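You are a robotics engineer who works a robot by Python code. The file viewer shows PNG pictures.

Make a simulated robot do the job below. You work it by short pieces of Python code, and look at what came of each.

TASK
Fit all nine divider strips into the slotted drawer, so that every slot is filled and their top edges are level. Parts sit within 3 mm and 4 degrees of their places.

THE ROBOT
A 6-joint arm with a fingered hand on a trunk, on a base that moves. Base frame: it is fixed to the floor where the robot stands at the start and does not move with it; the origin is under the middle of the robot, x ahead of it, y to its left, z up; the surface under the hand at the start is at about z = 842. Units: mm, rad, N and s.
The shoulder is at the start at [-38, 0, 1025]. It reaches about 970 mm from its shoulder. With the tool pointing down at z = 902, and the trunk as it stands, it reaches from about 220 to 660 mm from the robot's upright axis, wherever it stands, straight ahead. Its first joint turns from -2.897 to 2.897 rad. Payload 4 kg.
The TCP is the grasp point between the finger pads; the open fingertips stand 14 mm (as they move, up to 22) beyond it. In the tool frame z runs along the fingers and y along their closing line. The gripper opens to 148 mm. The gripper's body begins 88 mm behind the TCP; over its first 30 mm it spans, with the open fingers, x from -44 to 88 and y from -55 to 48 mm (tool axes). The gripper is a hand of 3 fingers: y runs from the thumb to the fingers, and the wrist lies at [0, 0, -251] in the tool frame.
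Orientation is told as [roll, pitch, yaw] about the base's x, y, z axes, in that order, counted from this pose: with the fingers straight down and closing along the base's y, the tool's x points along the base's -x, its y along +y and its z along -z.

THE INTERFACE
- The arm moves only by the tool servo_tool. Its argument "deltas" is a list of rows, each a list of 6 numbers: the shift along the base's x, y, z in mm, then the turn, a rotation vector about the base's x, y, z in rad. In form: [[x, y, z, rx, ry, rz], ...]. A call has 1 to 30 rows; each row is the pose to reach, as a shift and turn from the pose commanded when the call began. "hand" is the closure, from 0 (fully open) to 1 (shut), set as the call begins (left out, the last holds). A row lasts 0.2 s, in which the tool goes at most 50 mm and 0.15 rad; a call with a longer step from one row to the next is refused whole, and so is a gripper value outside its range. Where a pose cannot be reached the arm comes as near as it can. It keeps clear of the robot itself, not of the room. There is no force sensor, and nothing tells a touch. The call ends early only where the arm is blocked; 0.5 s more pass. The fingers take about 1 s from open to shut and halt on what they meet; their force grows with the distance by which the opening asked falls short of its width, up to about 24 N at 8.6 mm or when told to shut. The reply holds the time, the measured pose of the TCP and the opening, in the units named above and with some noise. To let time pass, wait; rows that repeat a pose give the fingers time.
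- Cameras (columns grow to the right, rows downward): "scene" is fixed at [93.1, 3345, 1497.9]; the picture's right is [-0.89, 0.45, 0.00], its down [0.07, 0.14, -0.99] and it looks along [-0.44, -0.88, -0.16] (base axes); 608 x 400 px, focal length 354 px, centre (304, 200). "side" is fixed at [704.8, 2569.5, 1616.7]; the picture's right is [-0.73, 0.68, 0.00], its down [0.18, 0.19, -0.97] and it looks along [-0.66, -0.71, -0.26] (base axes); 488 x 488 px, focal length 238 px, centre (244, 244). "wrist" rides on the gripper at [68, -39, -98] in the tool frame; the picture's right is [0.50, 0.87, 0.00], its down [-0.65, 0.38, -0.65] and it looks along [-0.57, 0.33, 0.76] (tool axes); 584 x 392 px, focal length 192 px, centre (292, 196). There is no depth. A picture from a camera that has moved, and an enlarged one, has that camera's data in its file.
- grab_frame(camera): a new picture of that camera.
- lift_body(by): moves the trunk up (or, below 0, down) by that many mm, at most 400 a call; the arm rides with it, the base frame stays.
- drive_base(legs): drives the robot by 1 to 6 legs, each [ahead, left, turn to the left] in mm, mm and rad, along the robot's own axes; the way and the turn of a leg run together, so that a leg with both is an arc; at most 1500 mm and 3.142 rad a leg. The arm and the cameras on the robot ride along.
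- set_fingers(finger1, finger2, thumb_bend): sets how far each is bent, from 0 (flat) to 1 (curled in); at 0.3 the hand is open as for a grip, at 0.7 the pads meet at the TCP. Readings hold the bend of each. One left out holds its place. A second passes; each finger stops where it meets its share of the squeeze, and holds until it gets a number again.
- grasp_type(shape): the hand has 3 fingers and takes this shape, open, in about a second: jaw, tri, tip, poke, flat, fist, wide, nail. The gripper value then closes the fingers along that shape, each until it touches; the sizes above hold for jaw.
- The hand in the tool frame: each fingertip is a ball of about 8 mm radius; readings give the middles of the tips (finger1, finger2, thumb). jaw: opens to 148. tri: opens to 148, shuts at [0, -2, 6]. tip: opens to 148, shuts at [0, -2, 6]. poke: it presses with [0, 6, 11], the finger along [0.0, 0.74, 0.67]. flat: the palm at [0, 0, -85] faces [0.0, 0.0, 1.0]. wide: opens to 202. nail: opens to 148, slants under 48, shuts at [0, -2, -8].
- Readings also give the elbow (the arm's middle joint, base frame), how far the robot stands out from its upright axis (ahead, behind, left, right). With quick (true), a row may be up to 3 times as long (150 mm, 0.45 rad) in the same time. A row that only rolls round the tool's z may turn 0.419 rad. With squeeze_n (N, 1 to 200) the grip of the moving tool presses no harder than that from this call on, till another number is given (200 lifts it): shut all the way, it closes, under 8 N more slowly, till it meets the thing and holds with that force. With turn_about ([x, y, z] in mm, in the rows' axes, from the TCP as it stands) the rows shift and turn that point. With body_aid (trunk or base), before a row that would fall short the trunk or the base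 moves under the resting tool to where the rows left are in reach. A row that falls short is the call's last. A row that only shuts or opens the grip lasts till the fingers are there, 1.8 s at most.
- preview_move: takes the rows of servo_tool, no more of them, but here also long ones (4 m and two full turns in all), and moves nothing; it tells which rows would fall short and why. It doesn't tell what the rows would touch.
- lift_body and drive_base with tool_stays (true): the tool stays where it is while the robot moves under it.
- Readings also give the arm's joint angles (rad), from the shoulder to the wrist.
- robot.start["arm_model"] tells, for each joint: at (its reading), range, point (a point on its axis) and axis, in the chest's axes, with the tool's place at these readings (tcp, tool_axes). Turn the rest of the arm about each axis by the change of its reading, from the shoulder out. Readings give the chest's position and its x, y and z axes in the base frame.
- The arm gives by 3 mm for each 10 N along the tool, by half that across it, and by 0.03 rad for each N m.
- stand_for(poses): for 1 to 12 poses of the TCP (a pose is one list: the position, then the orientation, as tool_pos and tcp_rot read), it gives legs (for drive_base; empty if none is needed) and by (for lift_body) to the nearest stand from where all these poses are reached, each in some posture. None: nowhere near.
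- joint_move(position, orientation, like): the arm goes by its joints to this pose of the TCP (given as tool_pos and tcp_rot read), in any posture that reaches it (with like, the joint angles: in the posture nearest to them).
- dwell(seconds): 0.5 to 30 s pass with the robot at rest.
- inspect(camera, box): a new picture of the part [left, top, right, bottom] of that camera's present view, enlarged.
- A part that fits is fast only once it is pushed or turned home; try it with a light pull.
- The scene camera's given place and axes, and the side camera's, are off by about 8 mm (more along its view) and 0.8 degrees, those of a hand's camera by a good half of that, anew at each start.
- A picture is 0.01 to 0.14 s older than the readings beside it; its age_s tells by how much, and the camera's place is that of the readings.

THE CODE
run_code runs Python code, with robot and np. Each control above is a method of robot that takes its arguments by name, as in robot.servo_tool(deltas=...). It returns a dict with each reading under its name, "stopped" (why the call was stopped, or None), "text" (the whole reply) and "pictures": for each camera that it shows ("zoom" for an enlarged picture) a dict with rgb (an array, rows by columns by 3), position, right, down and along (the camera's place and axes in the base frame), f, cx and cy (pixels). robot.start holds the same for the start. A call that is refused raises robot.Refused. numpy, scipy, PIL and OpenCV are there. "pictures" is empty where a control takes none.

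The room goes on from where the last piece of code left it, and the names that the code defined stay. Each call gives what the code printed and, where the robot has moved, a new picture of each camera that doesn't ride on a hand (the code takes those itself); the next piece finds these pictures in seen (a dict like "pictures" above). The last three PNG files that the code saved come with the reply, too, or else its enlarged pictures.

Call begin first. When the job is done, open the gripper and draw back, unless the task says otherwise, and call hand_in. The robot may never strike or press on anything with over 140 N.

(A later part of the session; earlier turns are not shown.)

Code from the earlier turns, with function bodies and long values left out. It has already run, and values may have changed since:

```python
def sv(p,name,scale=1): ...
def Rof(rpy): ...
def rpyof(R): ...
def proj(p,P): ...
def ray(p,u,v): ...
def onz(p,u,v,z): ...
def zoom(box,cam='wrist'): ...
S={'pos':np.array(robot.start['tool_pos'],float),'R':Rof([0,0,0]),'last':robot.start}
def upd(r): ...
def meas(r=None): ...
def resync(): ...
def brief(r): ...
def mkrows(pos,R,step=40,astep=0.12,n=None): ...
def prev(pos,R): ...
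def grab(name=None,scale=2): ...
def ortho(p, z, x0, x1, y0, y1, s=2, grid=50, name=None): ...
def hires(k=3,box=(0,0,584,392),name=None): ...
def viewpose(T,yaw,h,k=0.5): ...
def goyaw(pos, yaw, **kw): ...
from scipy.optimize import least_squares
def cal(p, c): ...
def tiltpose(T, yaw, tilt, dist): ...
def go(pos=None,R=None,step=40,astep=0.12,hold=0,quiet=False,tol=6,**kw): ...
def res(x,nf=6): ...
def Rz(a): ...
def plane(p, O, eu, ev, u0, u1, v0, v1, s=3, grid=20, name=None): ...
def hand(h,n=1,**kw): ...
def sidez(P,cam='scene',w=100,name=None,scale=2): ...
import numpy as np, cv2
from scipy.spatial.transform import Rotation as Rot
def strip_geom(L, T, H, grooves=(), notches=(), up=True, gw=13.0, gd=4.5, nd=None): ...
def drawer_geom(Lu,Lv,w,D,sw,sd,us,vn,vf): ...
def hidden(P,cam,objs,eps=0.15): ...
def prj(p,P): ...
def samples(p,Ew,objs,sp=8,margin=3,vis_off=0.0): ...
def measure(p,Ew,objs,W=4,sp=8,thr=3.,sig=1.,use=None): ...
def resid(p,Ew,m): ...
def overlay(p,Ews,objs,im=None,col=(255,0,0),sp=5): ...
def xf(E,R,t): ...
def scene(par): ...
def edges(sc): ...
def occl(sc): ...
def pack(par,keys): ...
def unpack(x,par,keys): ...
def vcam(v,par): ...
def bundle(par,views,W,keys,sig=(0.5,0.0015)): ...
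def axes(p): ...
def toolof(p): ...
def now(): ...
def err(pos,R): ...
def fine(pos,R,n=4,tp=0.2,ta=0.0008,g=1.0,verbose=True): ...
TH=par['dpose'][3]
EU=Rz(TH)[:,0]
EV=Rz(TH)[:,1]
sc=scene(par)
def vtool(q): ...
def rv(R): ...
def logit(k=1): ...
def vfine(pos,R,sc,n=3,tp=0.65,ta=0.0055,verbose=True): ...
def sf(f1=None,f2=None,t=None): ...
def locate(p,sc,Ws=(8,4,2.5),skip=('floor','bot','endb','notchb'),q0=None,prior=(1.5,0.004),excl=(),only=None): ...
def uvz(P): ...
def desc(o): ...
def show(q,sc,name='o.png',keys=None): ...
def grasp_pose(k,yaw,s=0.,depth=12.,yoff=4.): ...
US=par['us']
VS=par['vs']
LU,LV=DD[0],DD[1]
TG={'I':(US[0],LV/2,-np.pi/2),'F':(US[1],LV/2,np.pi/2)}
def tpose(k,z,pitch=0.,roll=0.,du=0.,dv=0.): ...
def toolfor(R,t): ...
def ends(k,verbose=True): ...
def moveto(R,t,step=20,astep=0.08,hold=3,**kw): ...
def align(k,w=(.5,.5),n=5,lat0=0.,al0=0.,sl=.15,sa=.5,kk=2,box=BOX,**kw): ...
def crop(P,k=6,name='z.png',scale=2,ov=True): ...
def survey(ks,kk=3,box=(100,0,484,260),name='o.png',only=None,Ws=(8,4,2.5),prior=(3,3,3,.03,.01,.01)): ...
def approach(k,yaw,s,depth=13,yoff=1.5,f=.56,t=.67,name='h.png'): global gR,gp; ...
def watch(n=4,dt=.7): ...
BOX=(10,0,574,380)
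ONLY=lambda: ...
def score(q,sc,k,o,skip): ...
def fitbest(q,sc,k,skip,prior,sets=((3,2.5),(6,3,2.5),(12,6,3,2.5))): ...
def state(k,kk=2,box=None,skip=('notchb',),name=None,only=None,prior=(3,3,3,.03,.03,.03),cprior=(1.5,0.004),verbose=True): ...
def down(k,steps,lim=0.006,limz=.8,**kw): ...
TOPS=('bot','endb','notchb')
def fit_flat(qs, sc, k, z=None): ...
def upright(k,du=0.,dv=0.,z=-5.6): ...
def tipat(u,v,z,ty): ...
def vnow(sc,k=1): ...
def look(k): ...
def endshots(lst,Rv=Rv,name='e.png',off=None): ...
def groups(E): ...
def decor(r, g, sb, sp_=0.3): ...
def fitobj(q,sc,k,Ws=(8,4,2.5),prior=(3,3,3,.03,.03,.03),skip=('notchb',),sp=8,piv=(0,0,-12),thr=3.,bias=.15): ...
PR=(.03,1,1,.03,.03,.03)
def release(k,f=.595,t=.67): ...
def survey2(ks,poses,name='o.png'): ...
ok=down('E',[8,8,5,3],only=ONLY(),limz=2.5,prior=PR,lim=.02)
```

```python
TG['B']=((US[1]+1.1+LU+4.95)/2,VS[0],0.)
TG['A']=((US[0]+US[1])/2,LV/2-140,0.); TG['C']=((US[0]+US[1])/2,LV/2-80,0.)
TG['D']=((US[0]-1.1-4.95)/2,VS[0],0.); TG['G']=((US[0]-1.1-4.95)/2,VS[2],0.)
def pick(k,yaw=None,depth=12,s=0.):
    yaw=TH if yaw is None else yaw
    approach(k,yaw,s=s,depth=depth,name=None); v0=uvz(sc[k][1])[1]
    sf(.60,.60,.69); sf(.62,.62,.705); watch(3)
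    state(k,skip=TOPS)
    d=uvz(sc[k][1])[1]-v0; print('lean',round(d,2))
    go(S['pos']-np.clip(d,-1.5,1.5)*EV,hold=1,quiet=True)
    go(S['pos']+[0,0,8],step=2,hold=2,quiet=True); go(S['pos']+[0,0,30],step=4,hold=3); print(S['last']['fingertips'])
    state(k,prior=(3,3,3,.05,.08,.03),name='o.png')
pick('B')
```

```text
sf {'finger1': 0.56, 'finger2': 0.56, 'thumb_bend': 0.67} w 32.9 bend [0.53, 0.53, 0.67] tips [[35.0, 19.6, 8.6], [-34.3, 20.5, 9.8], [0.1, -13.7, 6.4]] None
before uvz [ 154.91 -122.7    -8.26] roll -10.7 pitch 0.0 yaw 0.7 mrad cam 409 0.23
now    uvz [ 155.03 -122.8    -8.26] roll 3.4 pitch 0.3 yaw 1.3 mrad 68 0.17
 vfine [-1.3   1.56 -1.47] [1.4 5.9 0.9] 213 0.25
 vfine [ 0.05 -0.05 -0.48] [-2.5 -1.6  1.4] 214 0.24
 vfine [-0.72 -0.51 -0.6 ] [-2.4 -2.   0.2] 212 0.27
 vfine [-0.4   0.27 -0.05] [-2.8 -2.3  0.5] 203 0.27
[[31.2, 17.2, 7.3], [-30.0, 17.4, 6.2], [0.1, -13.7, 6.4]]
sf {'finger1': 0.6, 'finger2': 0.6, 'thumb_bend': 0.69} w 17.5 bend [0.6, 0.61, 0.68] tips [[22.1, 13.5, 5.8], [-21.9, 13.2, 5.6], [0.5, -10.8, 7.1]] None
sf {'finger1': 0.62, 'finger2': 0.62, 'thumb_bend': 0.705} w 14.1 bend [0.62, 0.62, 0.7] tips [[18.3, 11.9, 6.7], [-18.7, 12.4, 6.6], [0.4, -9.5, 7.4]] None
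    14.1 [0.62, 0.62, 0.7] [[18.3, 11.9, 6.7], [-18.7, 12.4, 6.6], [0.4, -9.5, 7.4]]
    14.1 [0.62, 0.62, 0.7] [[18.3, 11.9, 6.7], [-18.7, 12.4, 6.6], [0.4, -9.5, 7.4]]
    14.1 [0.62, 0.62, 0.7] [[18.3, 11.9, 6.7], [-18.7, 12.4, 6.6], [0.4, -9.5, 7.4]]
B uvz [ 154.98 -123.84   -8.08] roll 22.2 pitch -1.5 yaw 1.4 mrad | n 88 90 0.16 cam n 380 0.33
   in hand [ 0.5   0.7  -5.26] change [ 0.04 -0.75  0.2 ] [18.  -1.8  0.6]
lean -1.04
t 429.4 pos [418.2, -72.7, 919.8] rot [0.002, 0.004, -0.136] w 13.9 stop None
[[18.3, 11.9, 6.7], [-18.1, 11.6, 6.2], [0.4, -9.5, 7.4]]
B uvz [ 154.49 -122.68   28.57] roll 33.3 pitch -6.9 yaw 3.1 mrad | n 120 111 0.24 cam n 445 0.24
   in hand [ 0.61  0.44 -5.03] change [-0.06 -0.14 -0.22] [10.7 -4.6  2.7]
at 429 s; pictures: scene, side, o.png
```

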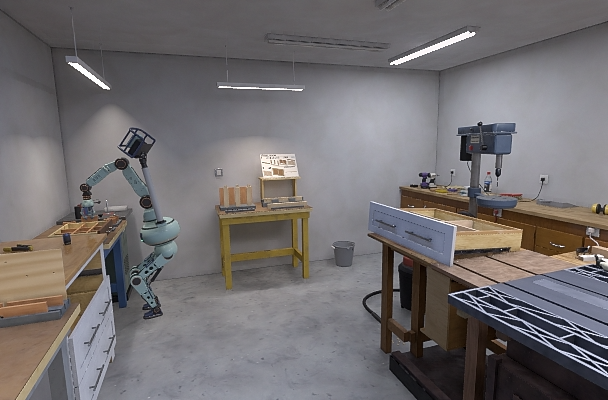

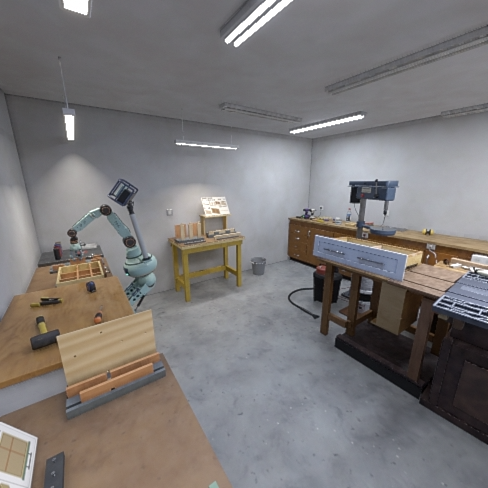

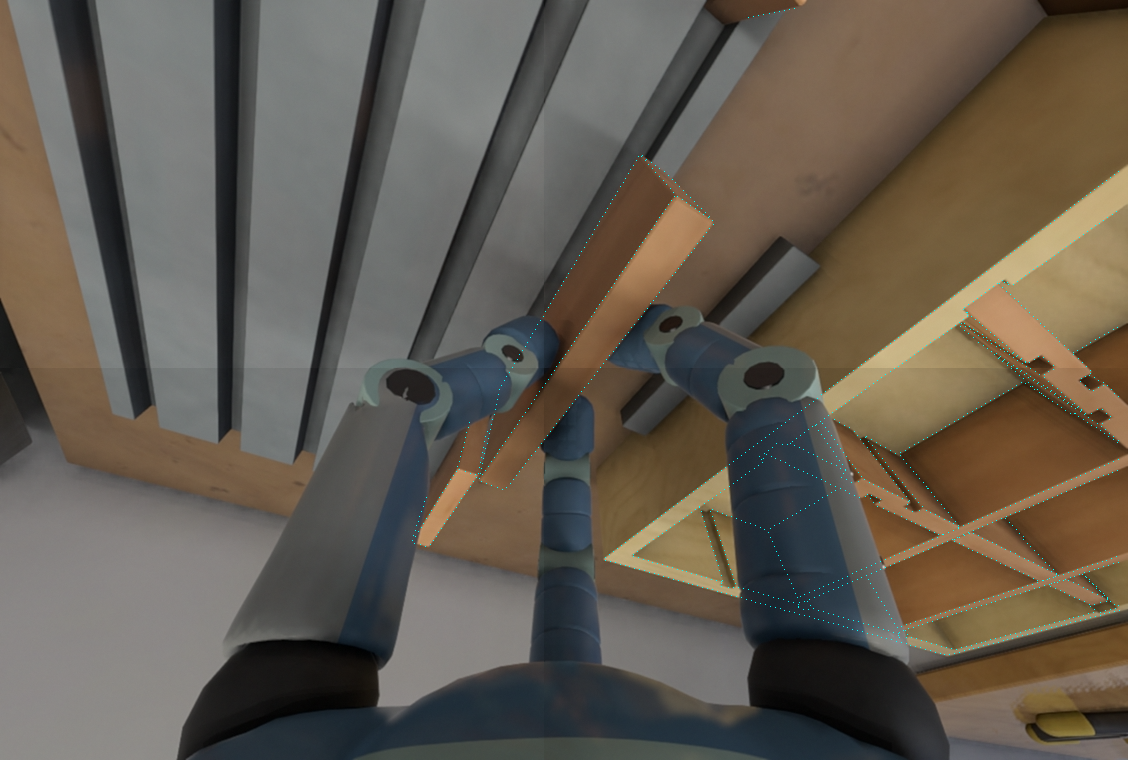

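```python
def carry(k,pitch=0.):
    go(S['pos']+[0,0,85],step=15,quiet=True)
    R,t=tpose(k,105,pitch=pitch); tp,tR=toolfor(R,t)
    go(tp,tR,step=20,astep=.07,hold=3)
    state(k,only=ONLY())
    moveto(*tpose(k,75,pitch=pitch),step=8)
    state(k,only=ONLY()); e=ends(k)
    ang=Rot.from_matrix(tpose(k,0,pitch=pitch)[0].T@sc[k][0]).as_rotvec()
    if abs(ang).max()>.0065:
        moveto(*tpose(k,72,pitch=pitch),step=8); state(k,only=ONLY()); ends(k)
    state(k,only=ONLY(),kk=3,box=(100,0,484,330),name='o.png'); ends(k)
carry('B')
```

```text
t 434.1 pos [517.4, 127.2, 996.2] rot [-0.026, 0.008, -0.137] w 13.5 stop None
B uvz [225.24  89.23 105.83] roll 14.2 pitch -0.4 yaw 4.6 mrad | n 121 120 0.2 cam n 533 0.23
   in hand [ 0.48  0.21 -4.99] change [ 0.12 -0.11 -0.04] [10.   1.1  1.1]
B uvz [224.18  89.87  73.51] roll -9.2 pitch -2.7 yaw -4.5 mrad | n 115 104 0.27 cam n 524 0.22
   in hand [ 0.34  0.8  -3.16] change [ 0.13  0.46 -1.85] [-4.2 -0.3 -0.5]
   end + bottom (along,lat,z) [ 0.45 -0.96 13.92] top [ 0.29 -0.42 73.67]
   end - bottom (along,lat,z) [ 0.45 -0.43 13.6 ] top [ 0.29  0.12 73.34]
B uvz [224.07  90.    72.55] roll 1.9 pitch 1.2 yaw 4.1 mrad | n 115 107 0.26 cam n 519 0.22
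   in hand [ 0.44  0.77 -3.33] change [-0.08 -0.02  0.17] [-0.2 -1.4 -0.2]
   end + bottom (along,lat,z) [ 0.11  0.34 12.73] top [ 0.18  0.23 72.48]
   end - bottom (along,lat,z) [ 0.11 -0.15 12.87] top [ 0.18 -0.27 72.62]
B uvz [224.04  89.98  72.3 ] roll 1.9 pitch 1.5 yaw 3.9 mrad | n 172 125 0.47 cam n 541 0.25
   in hand [ 0.35  0.76 -3.06] change [ 0.06 -0.03 -0.26] [-0.1  1.3 -0.2]
   end + bottom (along,lat,z) [ 0.06  0.31 12.46] top [ 0.14  0.2  72.21]
   end - bottom (along,lat,z) [ 0.06 -0.16 12.63] top [ 0.15 -0.27 72.38]
at 437 s; pictures: scene, side, o.png
```

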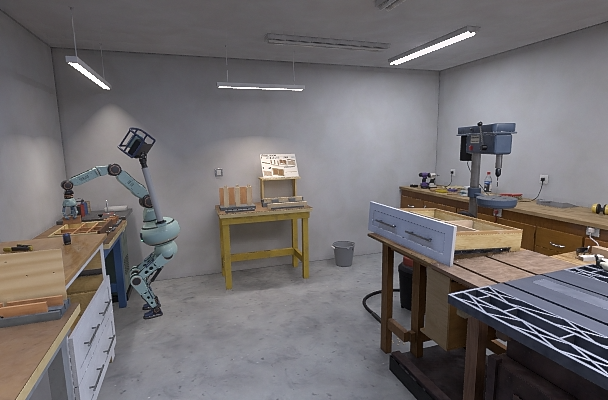

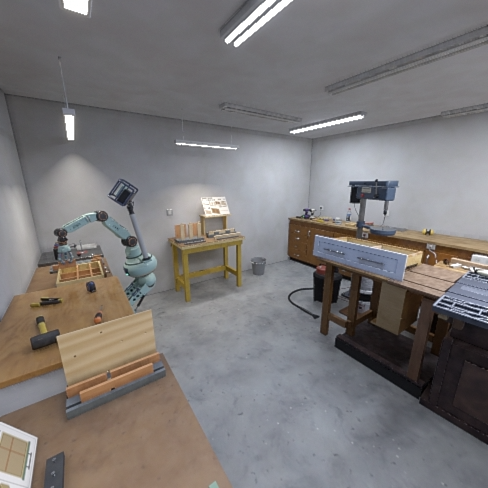

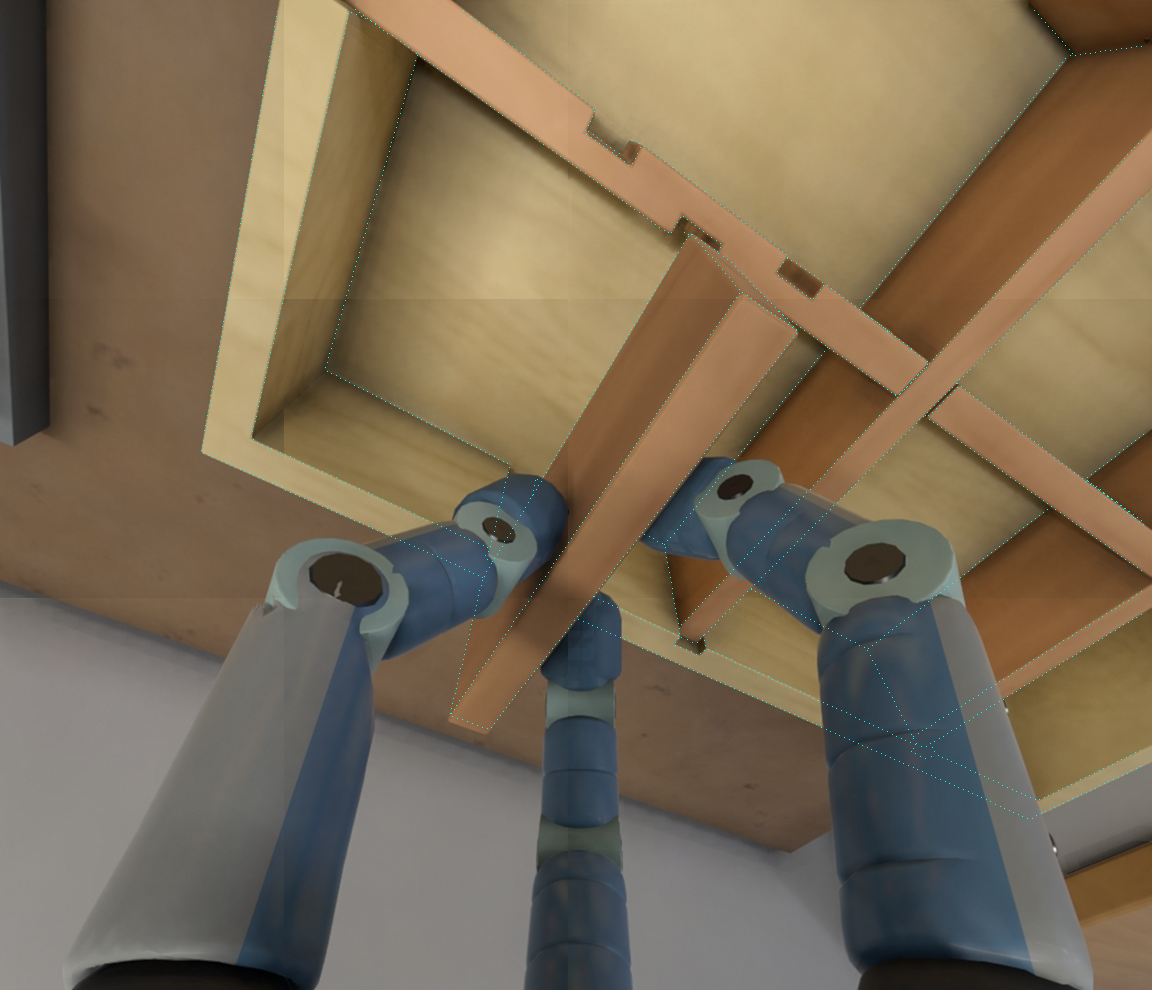

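```python
go(S['pos']-[0,0,10],step=4,hold=3,quiet=True)
align('B',only=ONLY(),box=BOX,sl=.15,sa=.4,w=(.7,.3))
ok=down('B',[2,2,2,2,2,3],only=ONLY(),limz=1.0,lim=.008)
show(S['q'],sc); print(S['last']['fingertips'])
```

```text
align + [-0.8  -0.14  2.32] - [-0.8  -0.56  2.32] step (0, 0)
down 2 + [-0.76 -0.05  0.37] - [-0.76 -0.48  0.4 ] toplat -0.23 -0.66 inhand [-0.04  0.04  0.15] [-0.4  0.5  0.1] (115, 102, 528, np.float64(0.21))
down 2 + [-0.39  0.86 -1.49] - [-0.39  0.49 -1.67] toplat 0.68 0.31 inhand [ 0.11 -0.06 -0.21] [ 0.1 -1.8 -0.5] (115, 99, 523, np.float64(0.21))
down 2 + [-0.33  0.93 -3.59] - [-0.33  0.59 -3.8 ] toplat 0.83 0.49 inhand [-0.04  0.14  0.35] [-1.4 -0.  -0.1] (114, 100, 526, np.float64(0.21))
down 2 + [-0.57  0.53 -5.62] - [-0.57  0.12 -5.69] toplat 0.34 -0.08 inhand [-0.03 -0.04 -0.04] [1.5 1.1 0.6] (113, 100, 530, np.float64(0.21))
down 2 + [-0.53  0.52 -7.39] - [-0.53  0.14 -7.53] toplat 0.36 -0.01 inhand [0.01 0.   0.03] [-0.5 -0.6 -0.3] (114, 95, 521, np.float64(0.22))
down 3 + [ -0.55   0.33 -11.21] - [ -0.55   0.24 -11.28] toplat -0.54 -0.63 inhand [-0.09 -0.02  0.14] [11.5  0.3 -2.1] (115, 104, 517, np.float64(0.23))
[[18.3, 11.9, 6.7], [-18.1, 11.6, 6.2], [0.4, -9.5, 7.4]]
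at 443 s; pictures: scene, side, o.png
```

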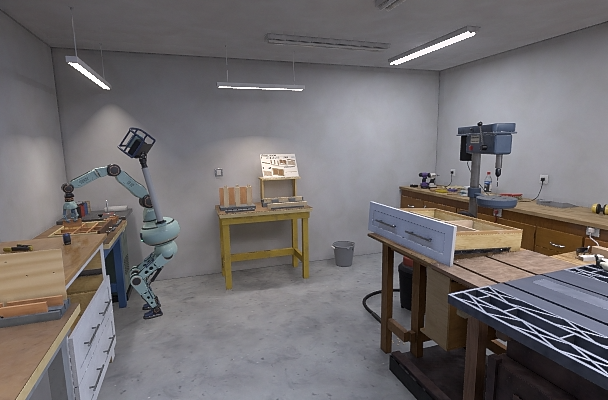

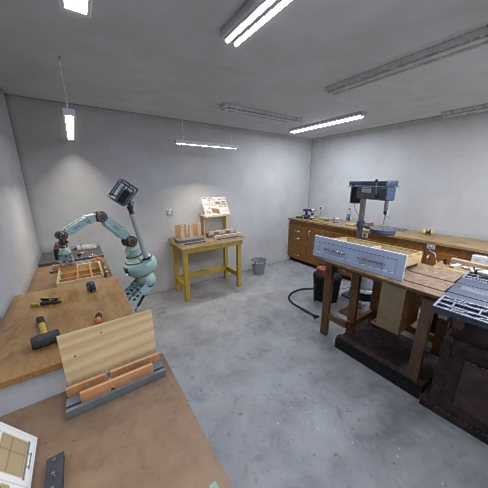

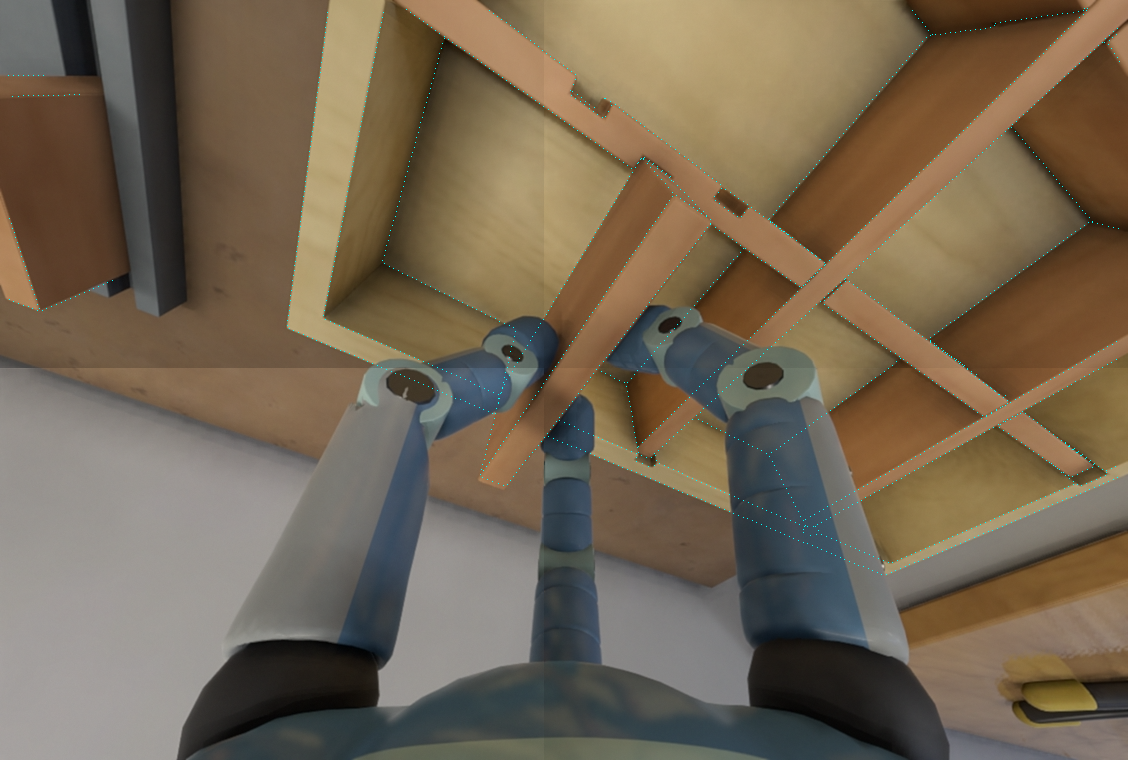

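```python
def sink(k,zend=-65.3,**kw):
    for i in range(12):
        e=ends(k,False); zb=(e['+'][0][2]+e['-'][0][2])/2; rem=zb-zend
        if rem<0.9: return True
        d=min(15,max(1.,round(rem-3) if rem>6 else round(rem)))
        if not down(k,[d],only=ONLY(),limz=2.5,prior=PR,lim=.03,**kw): return False
        e2=ends(k,False)
        if rem<4 and abs((e2['+'][0][2]+e2['-'][0][2])/2-zb)<.3*d: return True
    return False
ok=sink('B'); print(ok,S['last']['fingertips']); show(S['q'],sc)
if ok: release('B',.58,.66)
```

```text
down 15 + [  0.25   0.75 -25.63] - [  0.25   0.5  -25.37] toplat -0.6 -0.85 inhand [-0.03 -0.15 -0.12] [8.1 2.7 1.3] (110, 96, 523, np.float64(0.22))
down 15 + [  2.46   0.55 -38.98] - [  2.5    1.18 -42.16] toplat -0.05 0.59 inhand [-0.16  0.14 -0.19] [-12.2 -29.   -7.1] (101, 104, 512, np.float64(0.24))
down 15 + [  1.16   0.37 -53.78] - [  1.2    1.19 -56.89] toplat -0.15 0.67 inhand [ 0.01 -0.16 -0.1 ] [-1.2 -0.  -1.8] (98, 98, 532, np.float64(0.28))
down 7 + [  2.25  -0.38 -59.16] - [  2.31   0.59 -62.97] toplat -0.77 0.19 inhand [ 0.1  -0.14 -1.04] [-2.2 -5.4 -1.2] (99, 101, 519, np.float64(0.24))
down 4 + [  1.9    0.22 -64.63] - [  1.94   0.44 -67.44] toplat -0.35 -0.14 inhand [-0.13  0.3   0.92] [2.9 7.6 5.9] (94, 97, 511, np.float64(0.3))
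True [[17.3, 11.6, 6.1], [-18.1, 11.6, 6.2], [0.4, -9.5, 7.4]]
sf {'finger1': 0.58, 'finger2': 0.58, 'thumb_bend': 0.66} w 27.5 bend [0.57, 0.57, 0.65] tips [[28.0, 15.7, 6.1], [-28.3, 17.3, 5.7], [0.1, -15.9, 5.7]] None
    27.7 [0.57, 0.57, 0.65] [[28.0, 15.7, 6.1], [-28.0, 16.0, 5.5], [0.1, -15.9, 5.7]]
hand 0.0 w 148.2 bend [0.3, 0.3, 0.3] tips [[70.8, 40.7, 6.1], [-71.5, 40.9, 5.6], [0.3, -82.5, 6.0]] pos [515.8, 127.5, 943.0] [-0.036, 0.012, -0.137] None
at 457 s; pictures: scene, side, o.png
```

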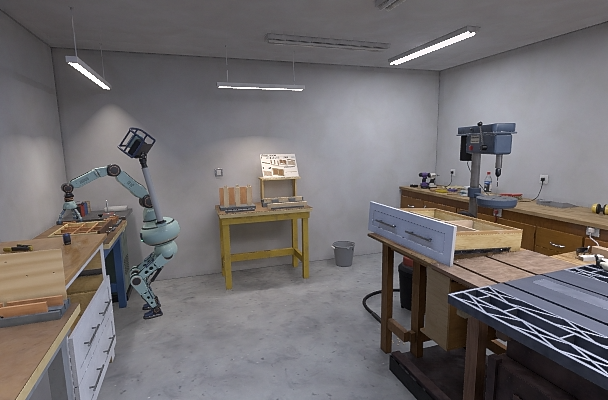

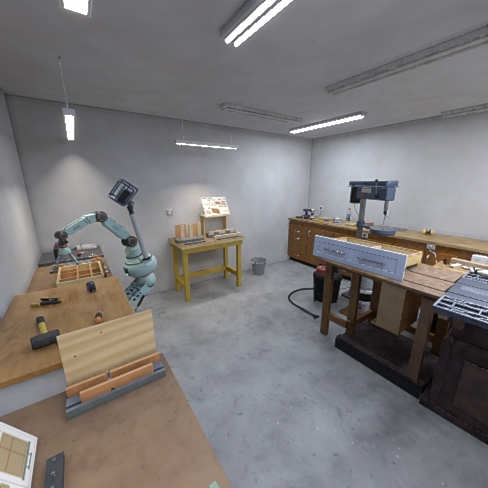

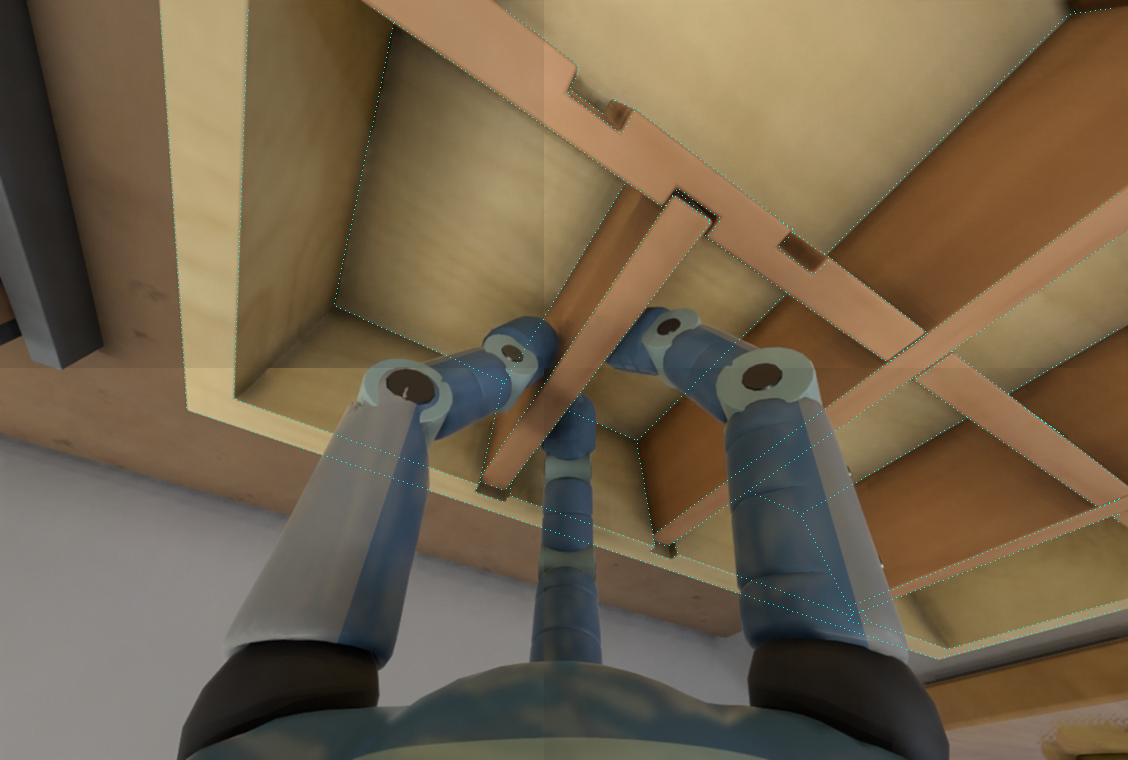

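```python
qs=survey2('IFB',[([450,110,895],-0.2,230)],name='s.png')
pick('C'); import shutil; shutil.copy('o.png','p.png')
```

```text
I uvz [ 68.04 200.57  -6.2 ] roll -3.7 pitch 10.1 yaw -1570.5 mrad [154] 0.34 rel [-0.02  0.64 -6.2 ]
F uvz [162.6  199.76  -7.06] roll -1.0 pitch -1.4 yaw 1570.9 mrad [188] 0.19 rel [ 0.74 -0.17 -7.06]
B uvz [224.79  89.6   -7.05] roll -81.6 pitch 0.4 yaw 5.7 mrad [57] 0.16 rel [ 0.9  -0.42 -7.05]
sf {'finger1': 0.56, 'finger2': 0.56, 'thumb_bend': 0.67} w 36.8 bend [0.51, 0.52, 0.67] tips [[35.5, 21.0, 9.2], [-34.5, 19.7, 8.5], [0.6, -16.4, 7.8]] None
before uvz [ 304.89 -122.74   -8.26] roll 4.7 pitch 0.0 yaw 1.2 mrad cam 205 0.27
now    uvz [ 304.95 -121.82   -8.25] roll -9.1 pitch -0.1 yaw 4.5 mrad 54 0.27
 vfine [-1.24  1.43 -0.58] [-5.9  7.7 -1.2] 115 0.21
 vfine [-0.97  0.07  0.13] [-1.9 -4.5 -1. ] 116 0.21
 vfine [-0.07 -0.34 -0.21] [-0.9 -2.4 -0.9] 114 0.23
 vfine [ 0.09 -0.19 -0.1 ] [-0.3 -2.6 -1. ] 110 0.23
 vfine [ 0.08 -0.14  0.21] [ 0.1 -2.9 -0.9] 104 0.2
[[28.3, 17.1, 6.1], [-29.3, 16.9, 6.3], [-0.2, -13.0, 6.8]]
sf {'finger1': 0.6, 'finger2': 0.6, 'thumb_bend': 0.69} w 16.7 bend [0.61, 0.61, 0.69] tips [[20.5, 13.8, 6.8], [-21.2, 13.3, 6.3], [-0.1, -9.9, 6.0]] None
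sf {'finger1': 0.62, 'finger2': 0.62, 'thumb_bend': 0.705} w 16.2 bend [0.61, 0.61, 0.69] tips [[20.2, 12.5, 5.6], [-19.7, 13.6, 5.8], [-0.2, -10.6, 7.3]] None
    15.5 [0.61, 0.61, 0.69] [[20.2, 12.5, 5.6], [-19.7, 13.6, 5.8], [0.8, -10.5, 6.7]]
    15.5 [0.61, 0.61, 0.69] [[20.2, 12.5, 5.6], [-19.7, 13.6, 5.8], [0.8, -10.5, 6.7]]
    15.5 [0.61, 0.61, 0.69] [[20.2, 12.5, 5.6], [-19.7, 13.6, 5.8], [0.8, -10.5, 6.7]]
C uvz [ 306.14 -120.09  -10.34] roll 21.5 pitch 12.1 yaw 6.4 mrad | n 65 58 0.31 cam n 159 0.19
   in hand [-0.4   1.3  -5.62] change [ 0.89 -0.72  0.61] [21.7 12.  -1. ]
lean 1.73
t 476.6 pos [565.2, -94.9, 919.4] rot [-0.005, 0.003, -0.136] w 15.5 stop None
[[20.2, 12.5, 5.6], [-19.7, 13.6, 5.8], [0.8, -10.5, 6.7]]
C uvz [ 305.41 -122.7    28.29] roll 25.4 pitch 12.1 yaw 2.0 mrad | n 87 85 0.17 cam n 222 0.24
   in hand [-0.43  1.3  -5.56] change [ 0.03  0.06 -0.06] [ 5.3  0.5 -2.3]
at 477 s; pictures: scene, side, s.png, o.png, p.png
```

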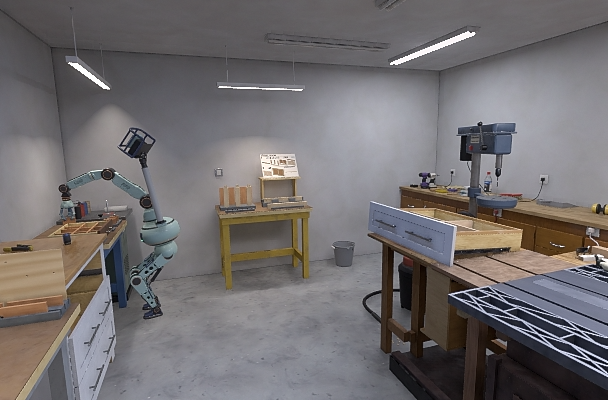

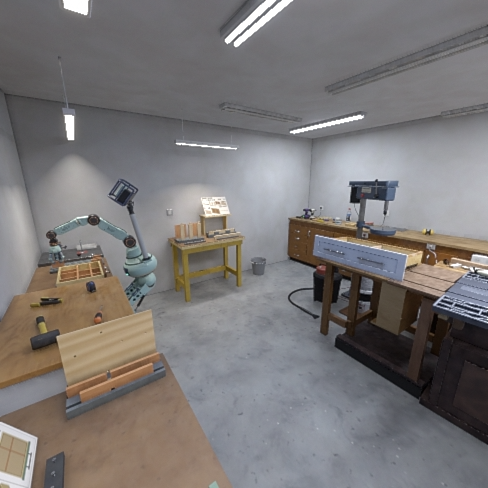

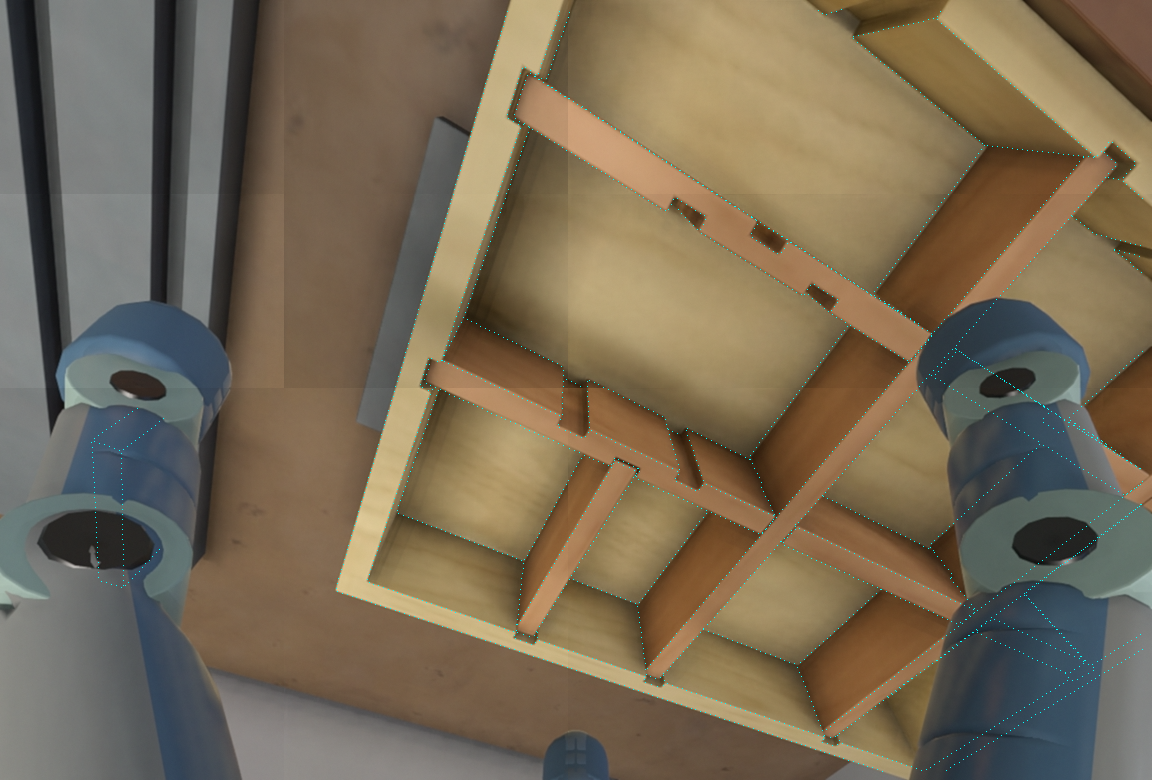

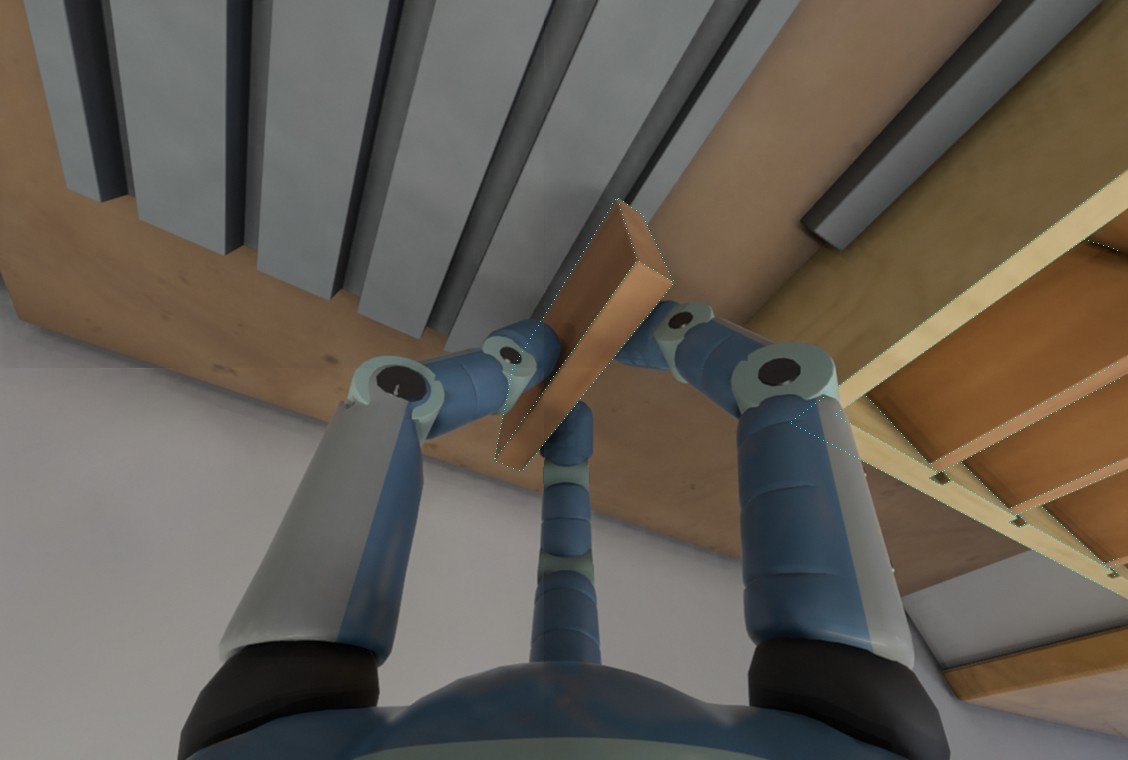

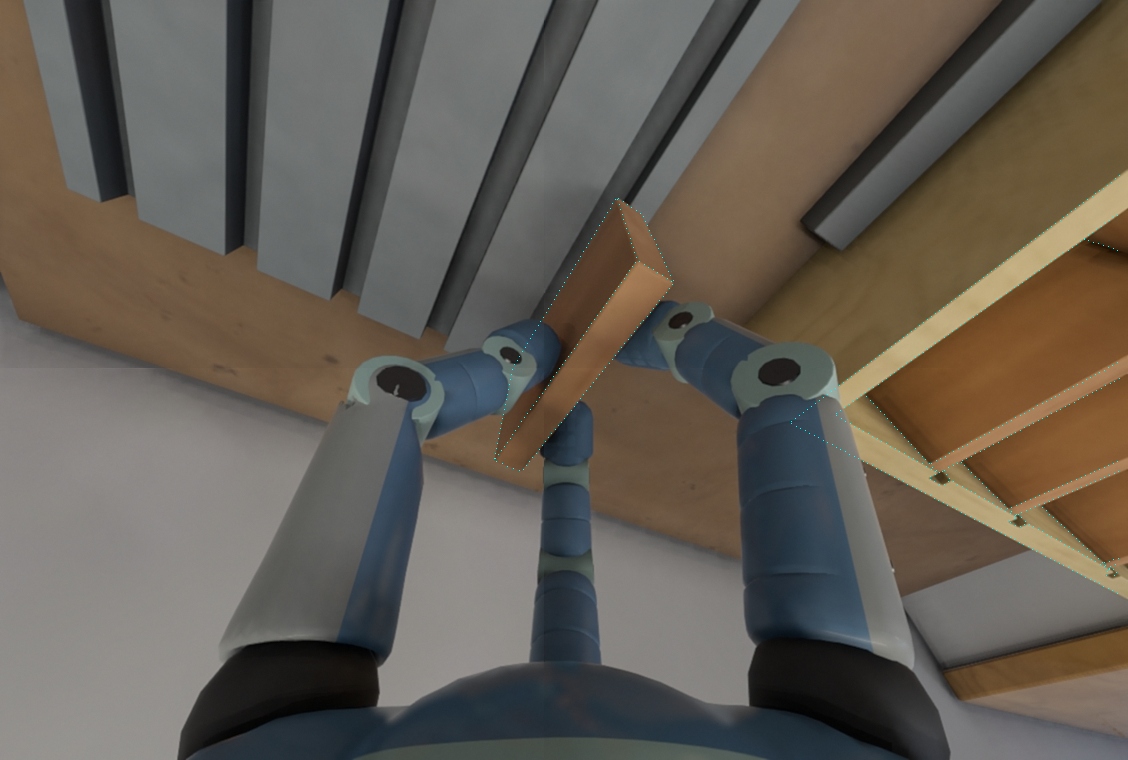

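```python
ZT=-5.75
def fit_seated(qs,k,verbose=True):
    upright(k,z=ZT); R,t,E,tg,Bx=sc[k]; use=[a not in TOPS for a in tg]; x=np.zeros(3); G=groups(E)
    pose=lambda x:(R@Rz(x[2]),t+x[0]*EU+x[1]*EV)
    for W in (4,2.5,2):
        s2=dict(sc); s2[k]=pose(x)+(E,tg,Bx); oc=occl(s2)
        ms=[(q,measure(q,xf(E,*pose(x)),oc,W=W,sp=7,use=use,thr=4)) for q in qs]; ms=[(q,m) for q,m in ms if m and len(m['I'])]
        if not ms: return
        s=least_squares(lambda x:np.r_[np.concatenate([decor(resid(q,xf(E,*pose(x)),m),G[m['I']],.4) for q,m in ms]),x/np.array([1,1,.003])*.3],x,loss='cauchy',f_scale=.5,x_scale=[1,1,.005]); x=s.x
    sc[k]=pose(x)+(E,tg,Bx)
    if verbose: print(k,'du,dv',x[:2].round(2),'yaw',round(x[2]*1e3,1),[len(m['I']) for q,m in ms])
for k in 'IFEB': fit_seated(qs,k)
upright('H',0,.25,ZT)
carry('C')
```

```text
I du,dv [-0.08  0.4 ] yaw 0.2 [163]
F du,dv [ 0.33 -0.64] yaw -0.7 [187]
E du,dv [ 0.52 -0.22] yaw -2.1 [177]
B du,dv [ 0.23 -0.83] yaw 5.5 [57]
t 482.1 pos [410.5, 169.8, 996.8] rot [-0.022, -0.007, -0.137] w 15.4 stop None
C uvz [115.82 118.36 107.31] roll 3.9 pitch 1.9 yaw 2.0 mrad | n 79 77 0.25 cam n 588 0.26
   in hand [-0.6   1.31 -5.59] change [0.16 0.07 0.03] [4.9 0.9 1.3]
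C uvz [116.28 119.82  74.72] roll 0.8 pitch -6.5 yaw 1.2 mrad | n 80 78 0.19 cam n 680 0.28
   in hand [-0.56  1.26 -5.74] change [-0.04 -0.05  0.15] [-0.6 -0.6 -0.4]
   end + bottom (along,lat,z) [ 1.7  -0.01 15.26] top [ 1.32 -0.06 75.01]
   end - bottom (along,lat,z) [ 1.71 -0.12 14.68] top [ 1.32 -0.16 74.43]
C uvz [116.36 119.76  74.57] roll -0.9 pitch -6.8 yaw -0.0 mrad | n 121 114 0.19 cam n 879 0.35
   in hand [-0.58  1.34 -5.61] change [ 0.03  0.04 -0.13] [-2.5 -0.8 -1.3]
   end + bottom (along,lat,z) [ 1.81 -0.22 15.12] top [ 1.4  -0.16 74.87]
   end - bottom (along,lat,z) [ 1.81 -0.22 14.52] top [ 1.41 -0.16 74.26]
at 484 s; pictures: scene, side, o.png
```

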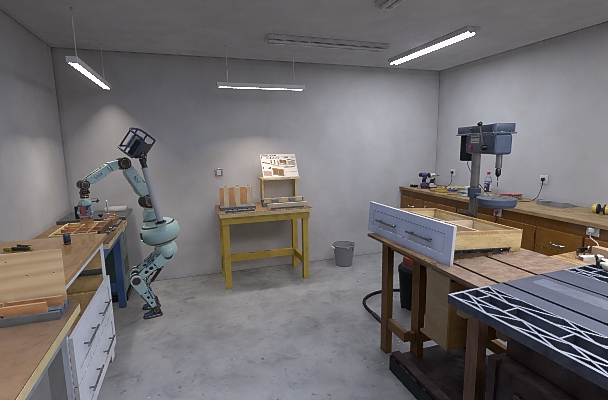

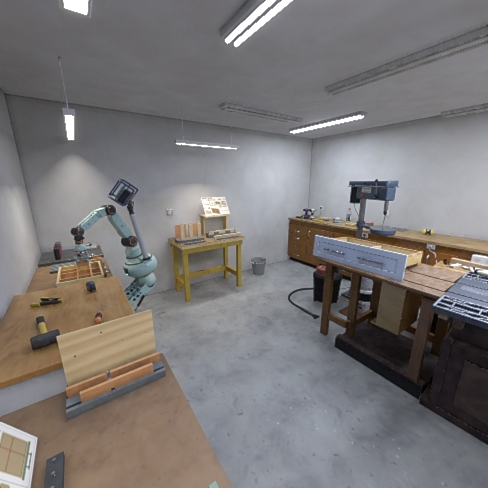

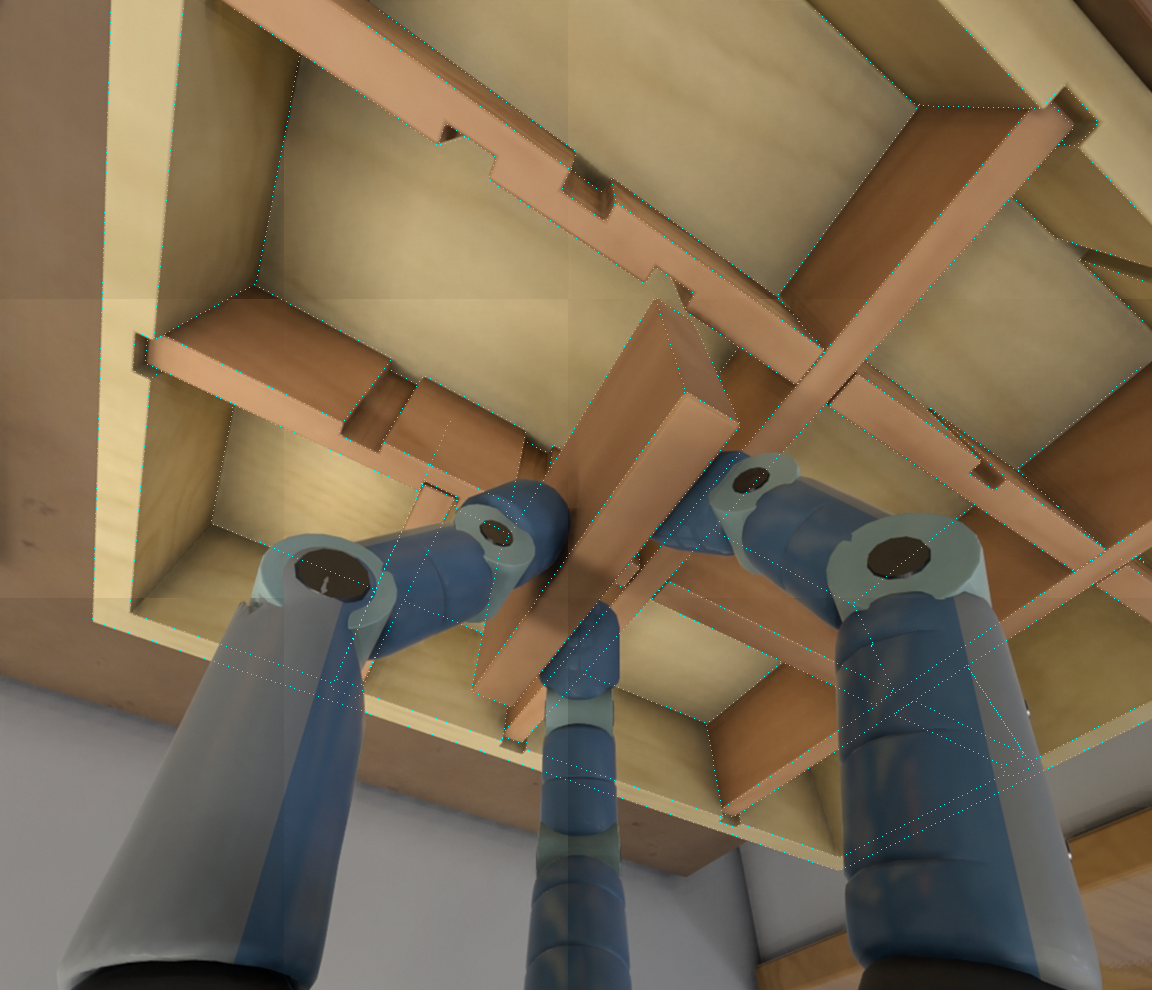

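```python
def reloc(ks):
    p=hires(3,(100,0,484,330)); q,x,n,e=locate(p,sc,only=('dr',))
    for k in ks: fit_seated([q],k)
    return q
q=reloc('IFE')
for k in 'IFE': fit_seated([q]+qs,k)
def groove(k,s,side): return uvz(sc[k][1]+sc[k][0]@np.array([s,side*1.05,0]))
def settarget(k):
    if k in 'AC':
        s=140 if k=='A' else 80; a=groove('I',s,1); b=groove('F',-s,1)
    else:
        s,v=(110,VS[0]) if k=='D' else (-45,VS[2]); a=np.array([-4.95,v,0]); b=groove('I',s,-1)
    m=(a+b)/2; TG[k]=(m[0],m[1],np.arctan2(b[1]-a[1],b[0]-a[0])); print('target',k,a.round(2),b.round(2),np.round(TG[k],4))
settarget('C'); ends('C');
```

```text
I du,dv [-0.05  0.18] yaw -0.1 [332]
F du,dv [ 0.08 -0.31] yaw 0.6 [194]
E du,dv [ 0.04 -0.29] yaw -1.1 [170]
I du,dv [-0.05  0.23] yaw -0.1 [332, 160]
F du,dv [ 0.23 -0.35] yaw -0.0 [194, 160]
E du,dv [ 0.19 -0.37] yaw -1.7 [170, 98]
target C [ 69.05 120.16  -5.75] [161.04 119.58  -5.75] [115.0444 119.867   -0.0063]
   end + bottom (along,lat,z) [ 1.72  0.13 15.12] top [ 1.32  0.18 74.87]
   end - bottom (along,lat,z) [ 1.73 -0.43 14.52] top [ 1.32 -0.38 74.26]
at 484 s; pictures: 1538_zoom.png, 1539_zoom.png, 1540_zoom.png
```

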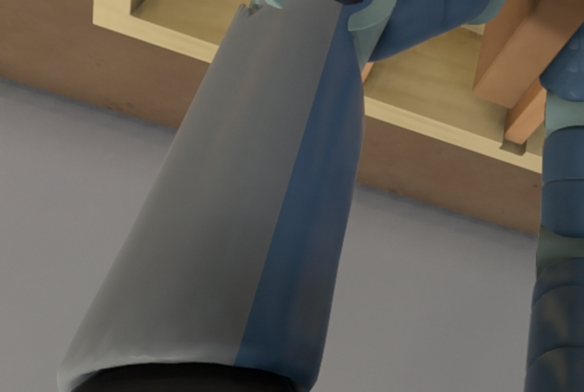

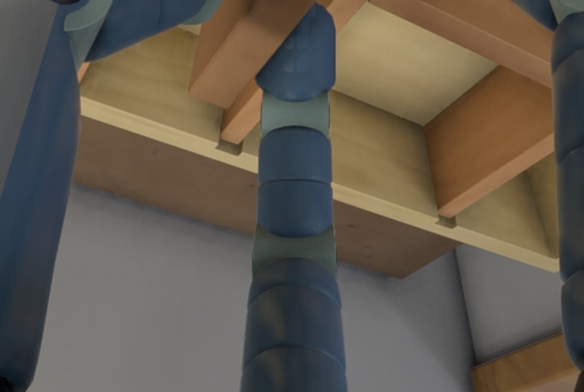

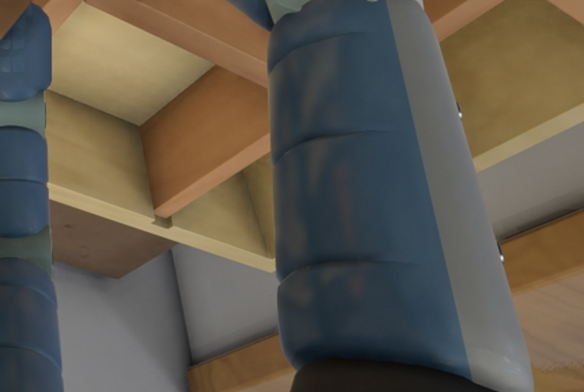

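```python
go(S['pos']-[0,0,12],Rz(-.0085)@S['R'],step=4,hold=3,quiet=True)
align('C',only=ONLY(),box=BOX,sl=.2,sa=.5,n=2)
go(S['pos']-[0,0,6],step=2,hold=3,quiet=True)
align('C',only=ONLY(),box=BOX,sl=.15,sa=.4,n=4)
ok=down('C',[2,2,3],only=ONLY(),limz=1.0,lim=.008)
show(S['q'],sc); print(S['last']['fingertips'])
```

```text
align + [ 0.35 -0.82  2.65] - [ 0.35 -0.74  2.25] step (0, 1)
  align + [0.98 1.1  2.63] - [0.98 1.19 2.24] step (0, -1)
  align + [0.6  0.13 2.43] - [0.6  0.19 2.14] step (0, 0)
  align + [ 1.05  0.36 -2.81] - [ 1.05  0.45 -3.12] step (-1, -1)
  align + [-0.21 -0.25 -2.77] - [-0.21 -0.15 -3.16] step (0, 0)
down 2 + [-0.14 -0.25 -4.55] - [-0.14 -0.17 -4.95] toplat -0.29 -0.2 inhand [-0.01  0.04  0.03] [-1.4 -0.4  0.2] (81, 82, 714, np.float64(0.29))
down 2 + [-0.02 -0.2  -6.73] - [-0.02 -0.09 -7.19] toplat -0.24 -0.13 inhand [-0.05  0.03  0.09] [ 0.  -0.5 -0.3] (80, 81, 721, np.float64(0.28))
down 3 + [-0.    0.09 -9.43] - [-0.    0.17 -9.94] toplat -0.15 -0.07 inhand [0.04 0.   0.01] [ 3.2 -0.6  0.3] (81, 81, 729, np.float64(0.29))
[[20.2, 12.5, 5.6], [-19.7, 13.6, 5.8], [0.8, -10.5, 6.7]]
at 492 s; pictures: scene, side, o.png
```

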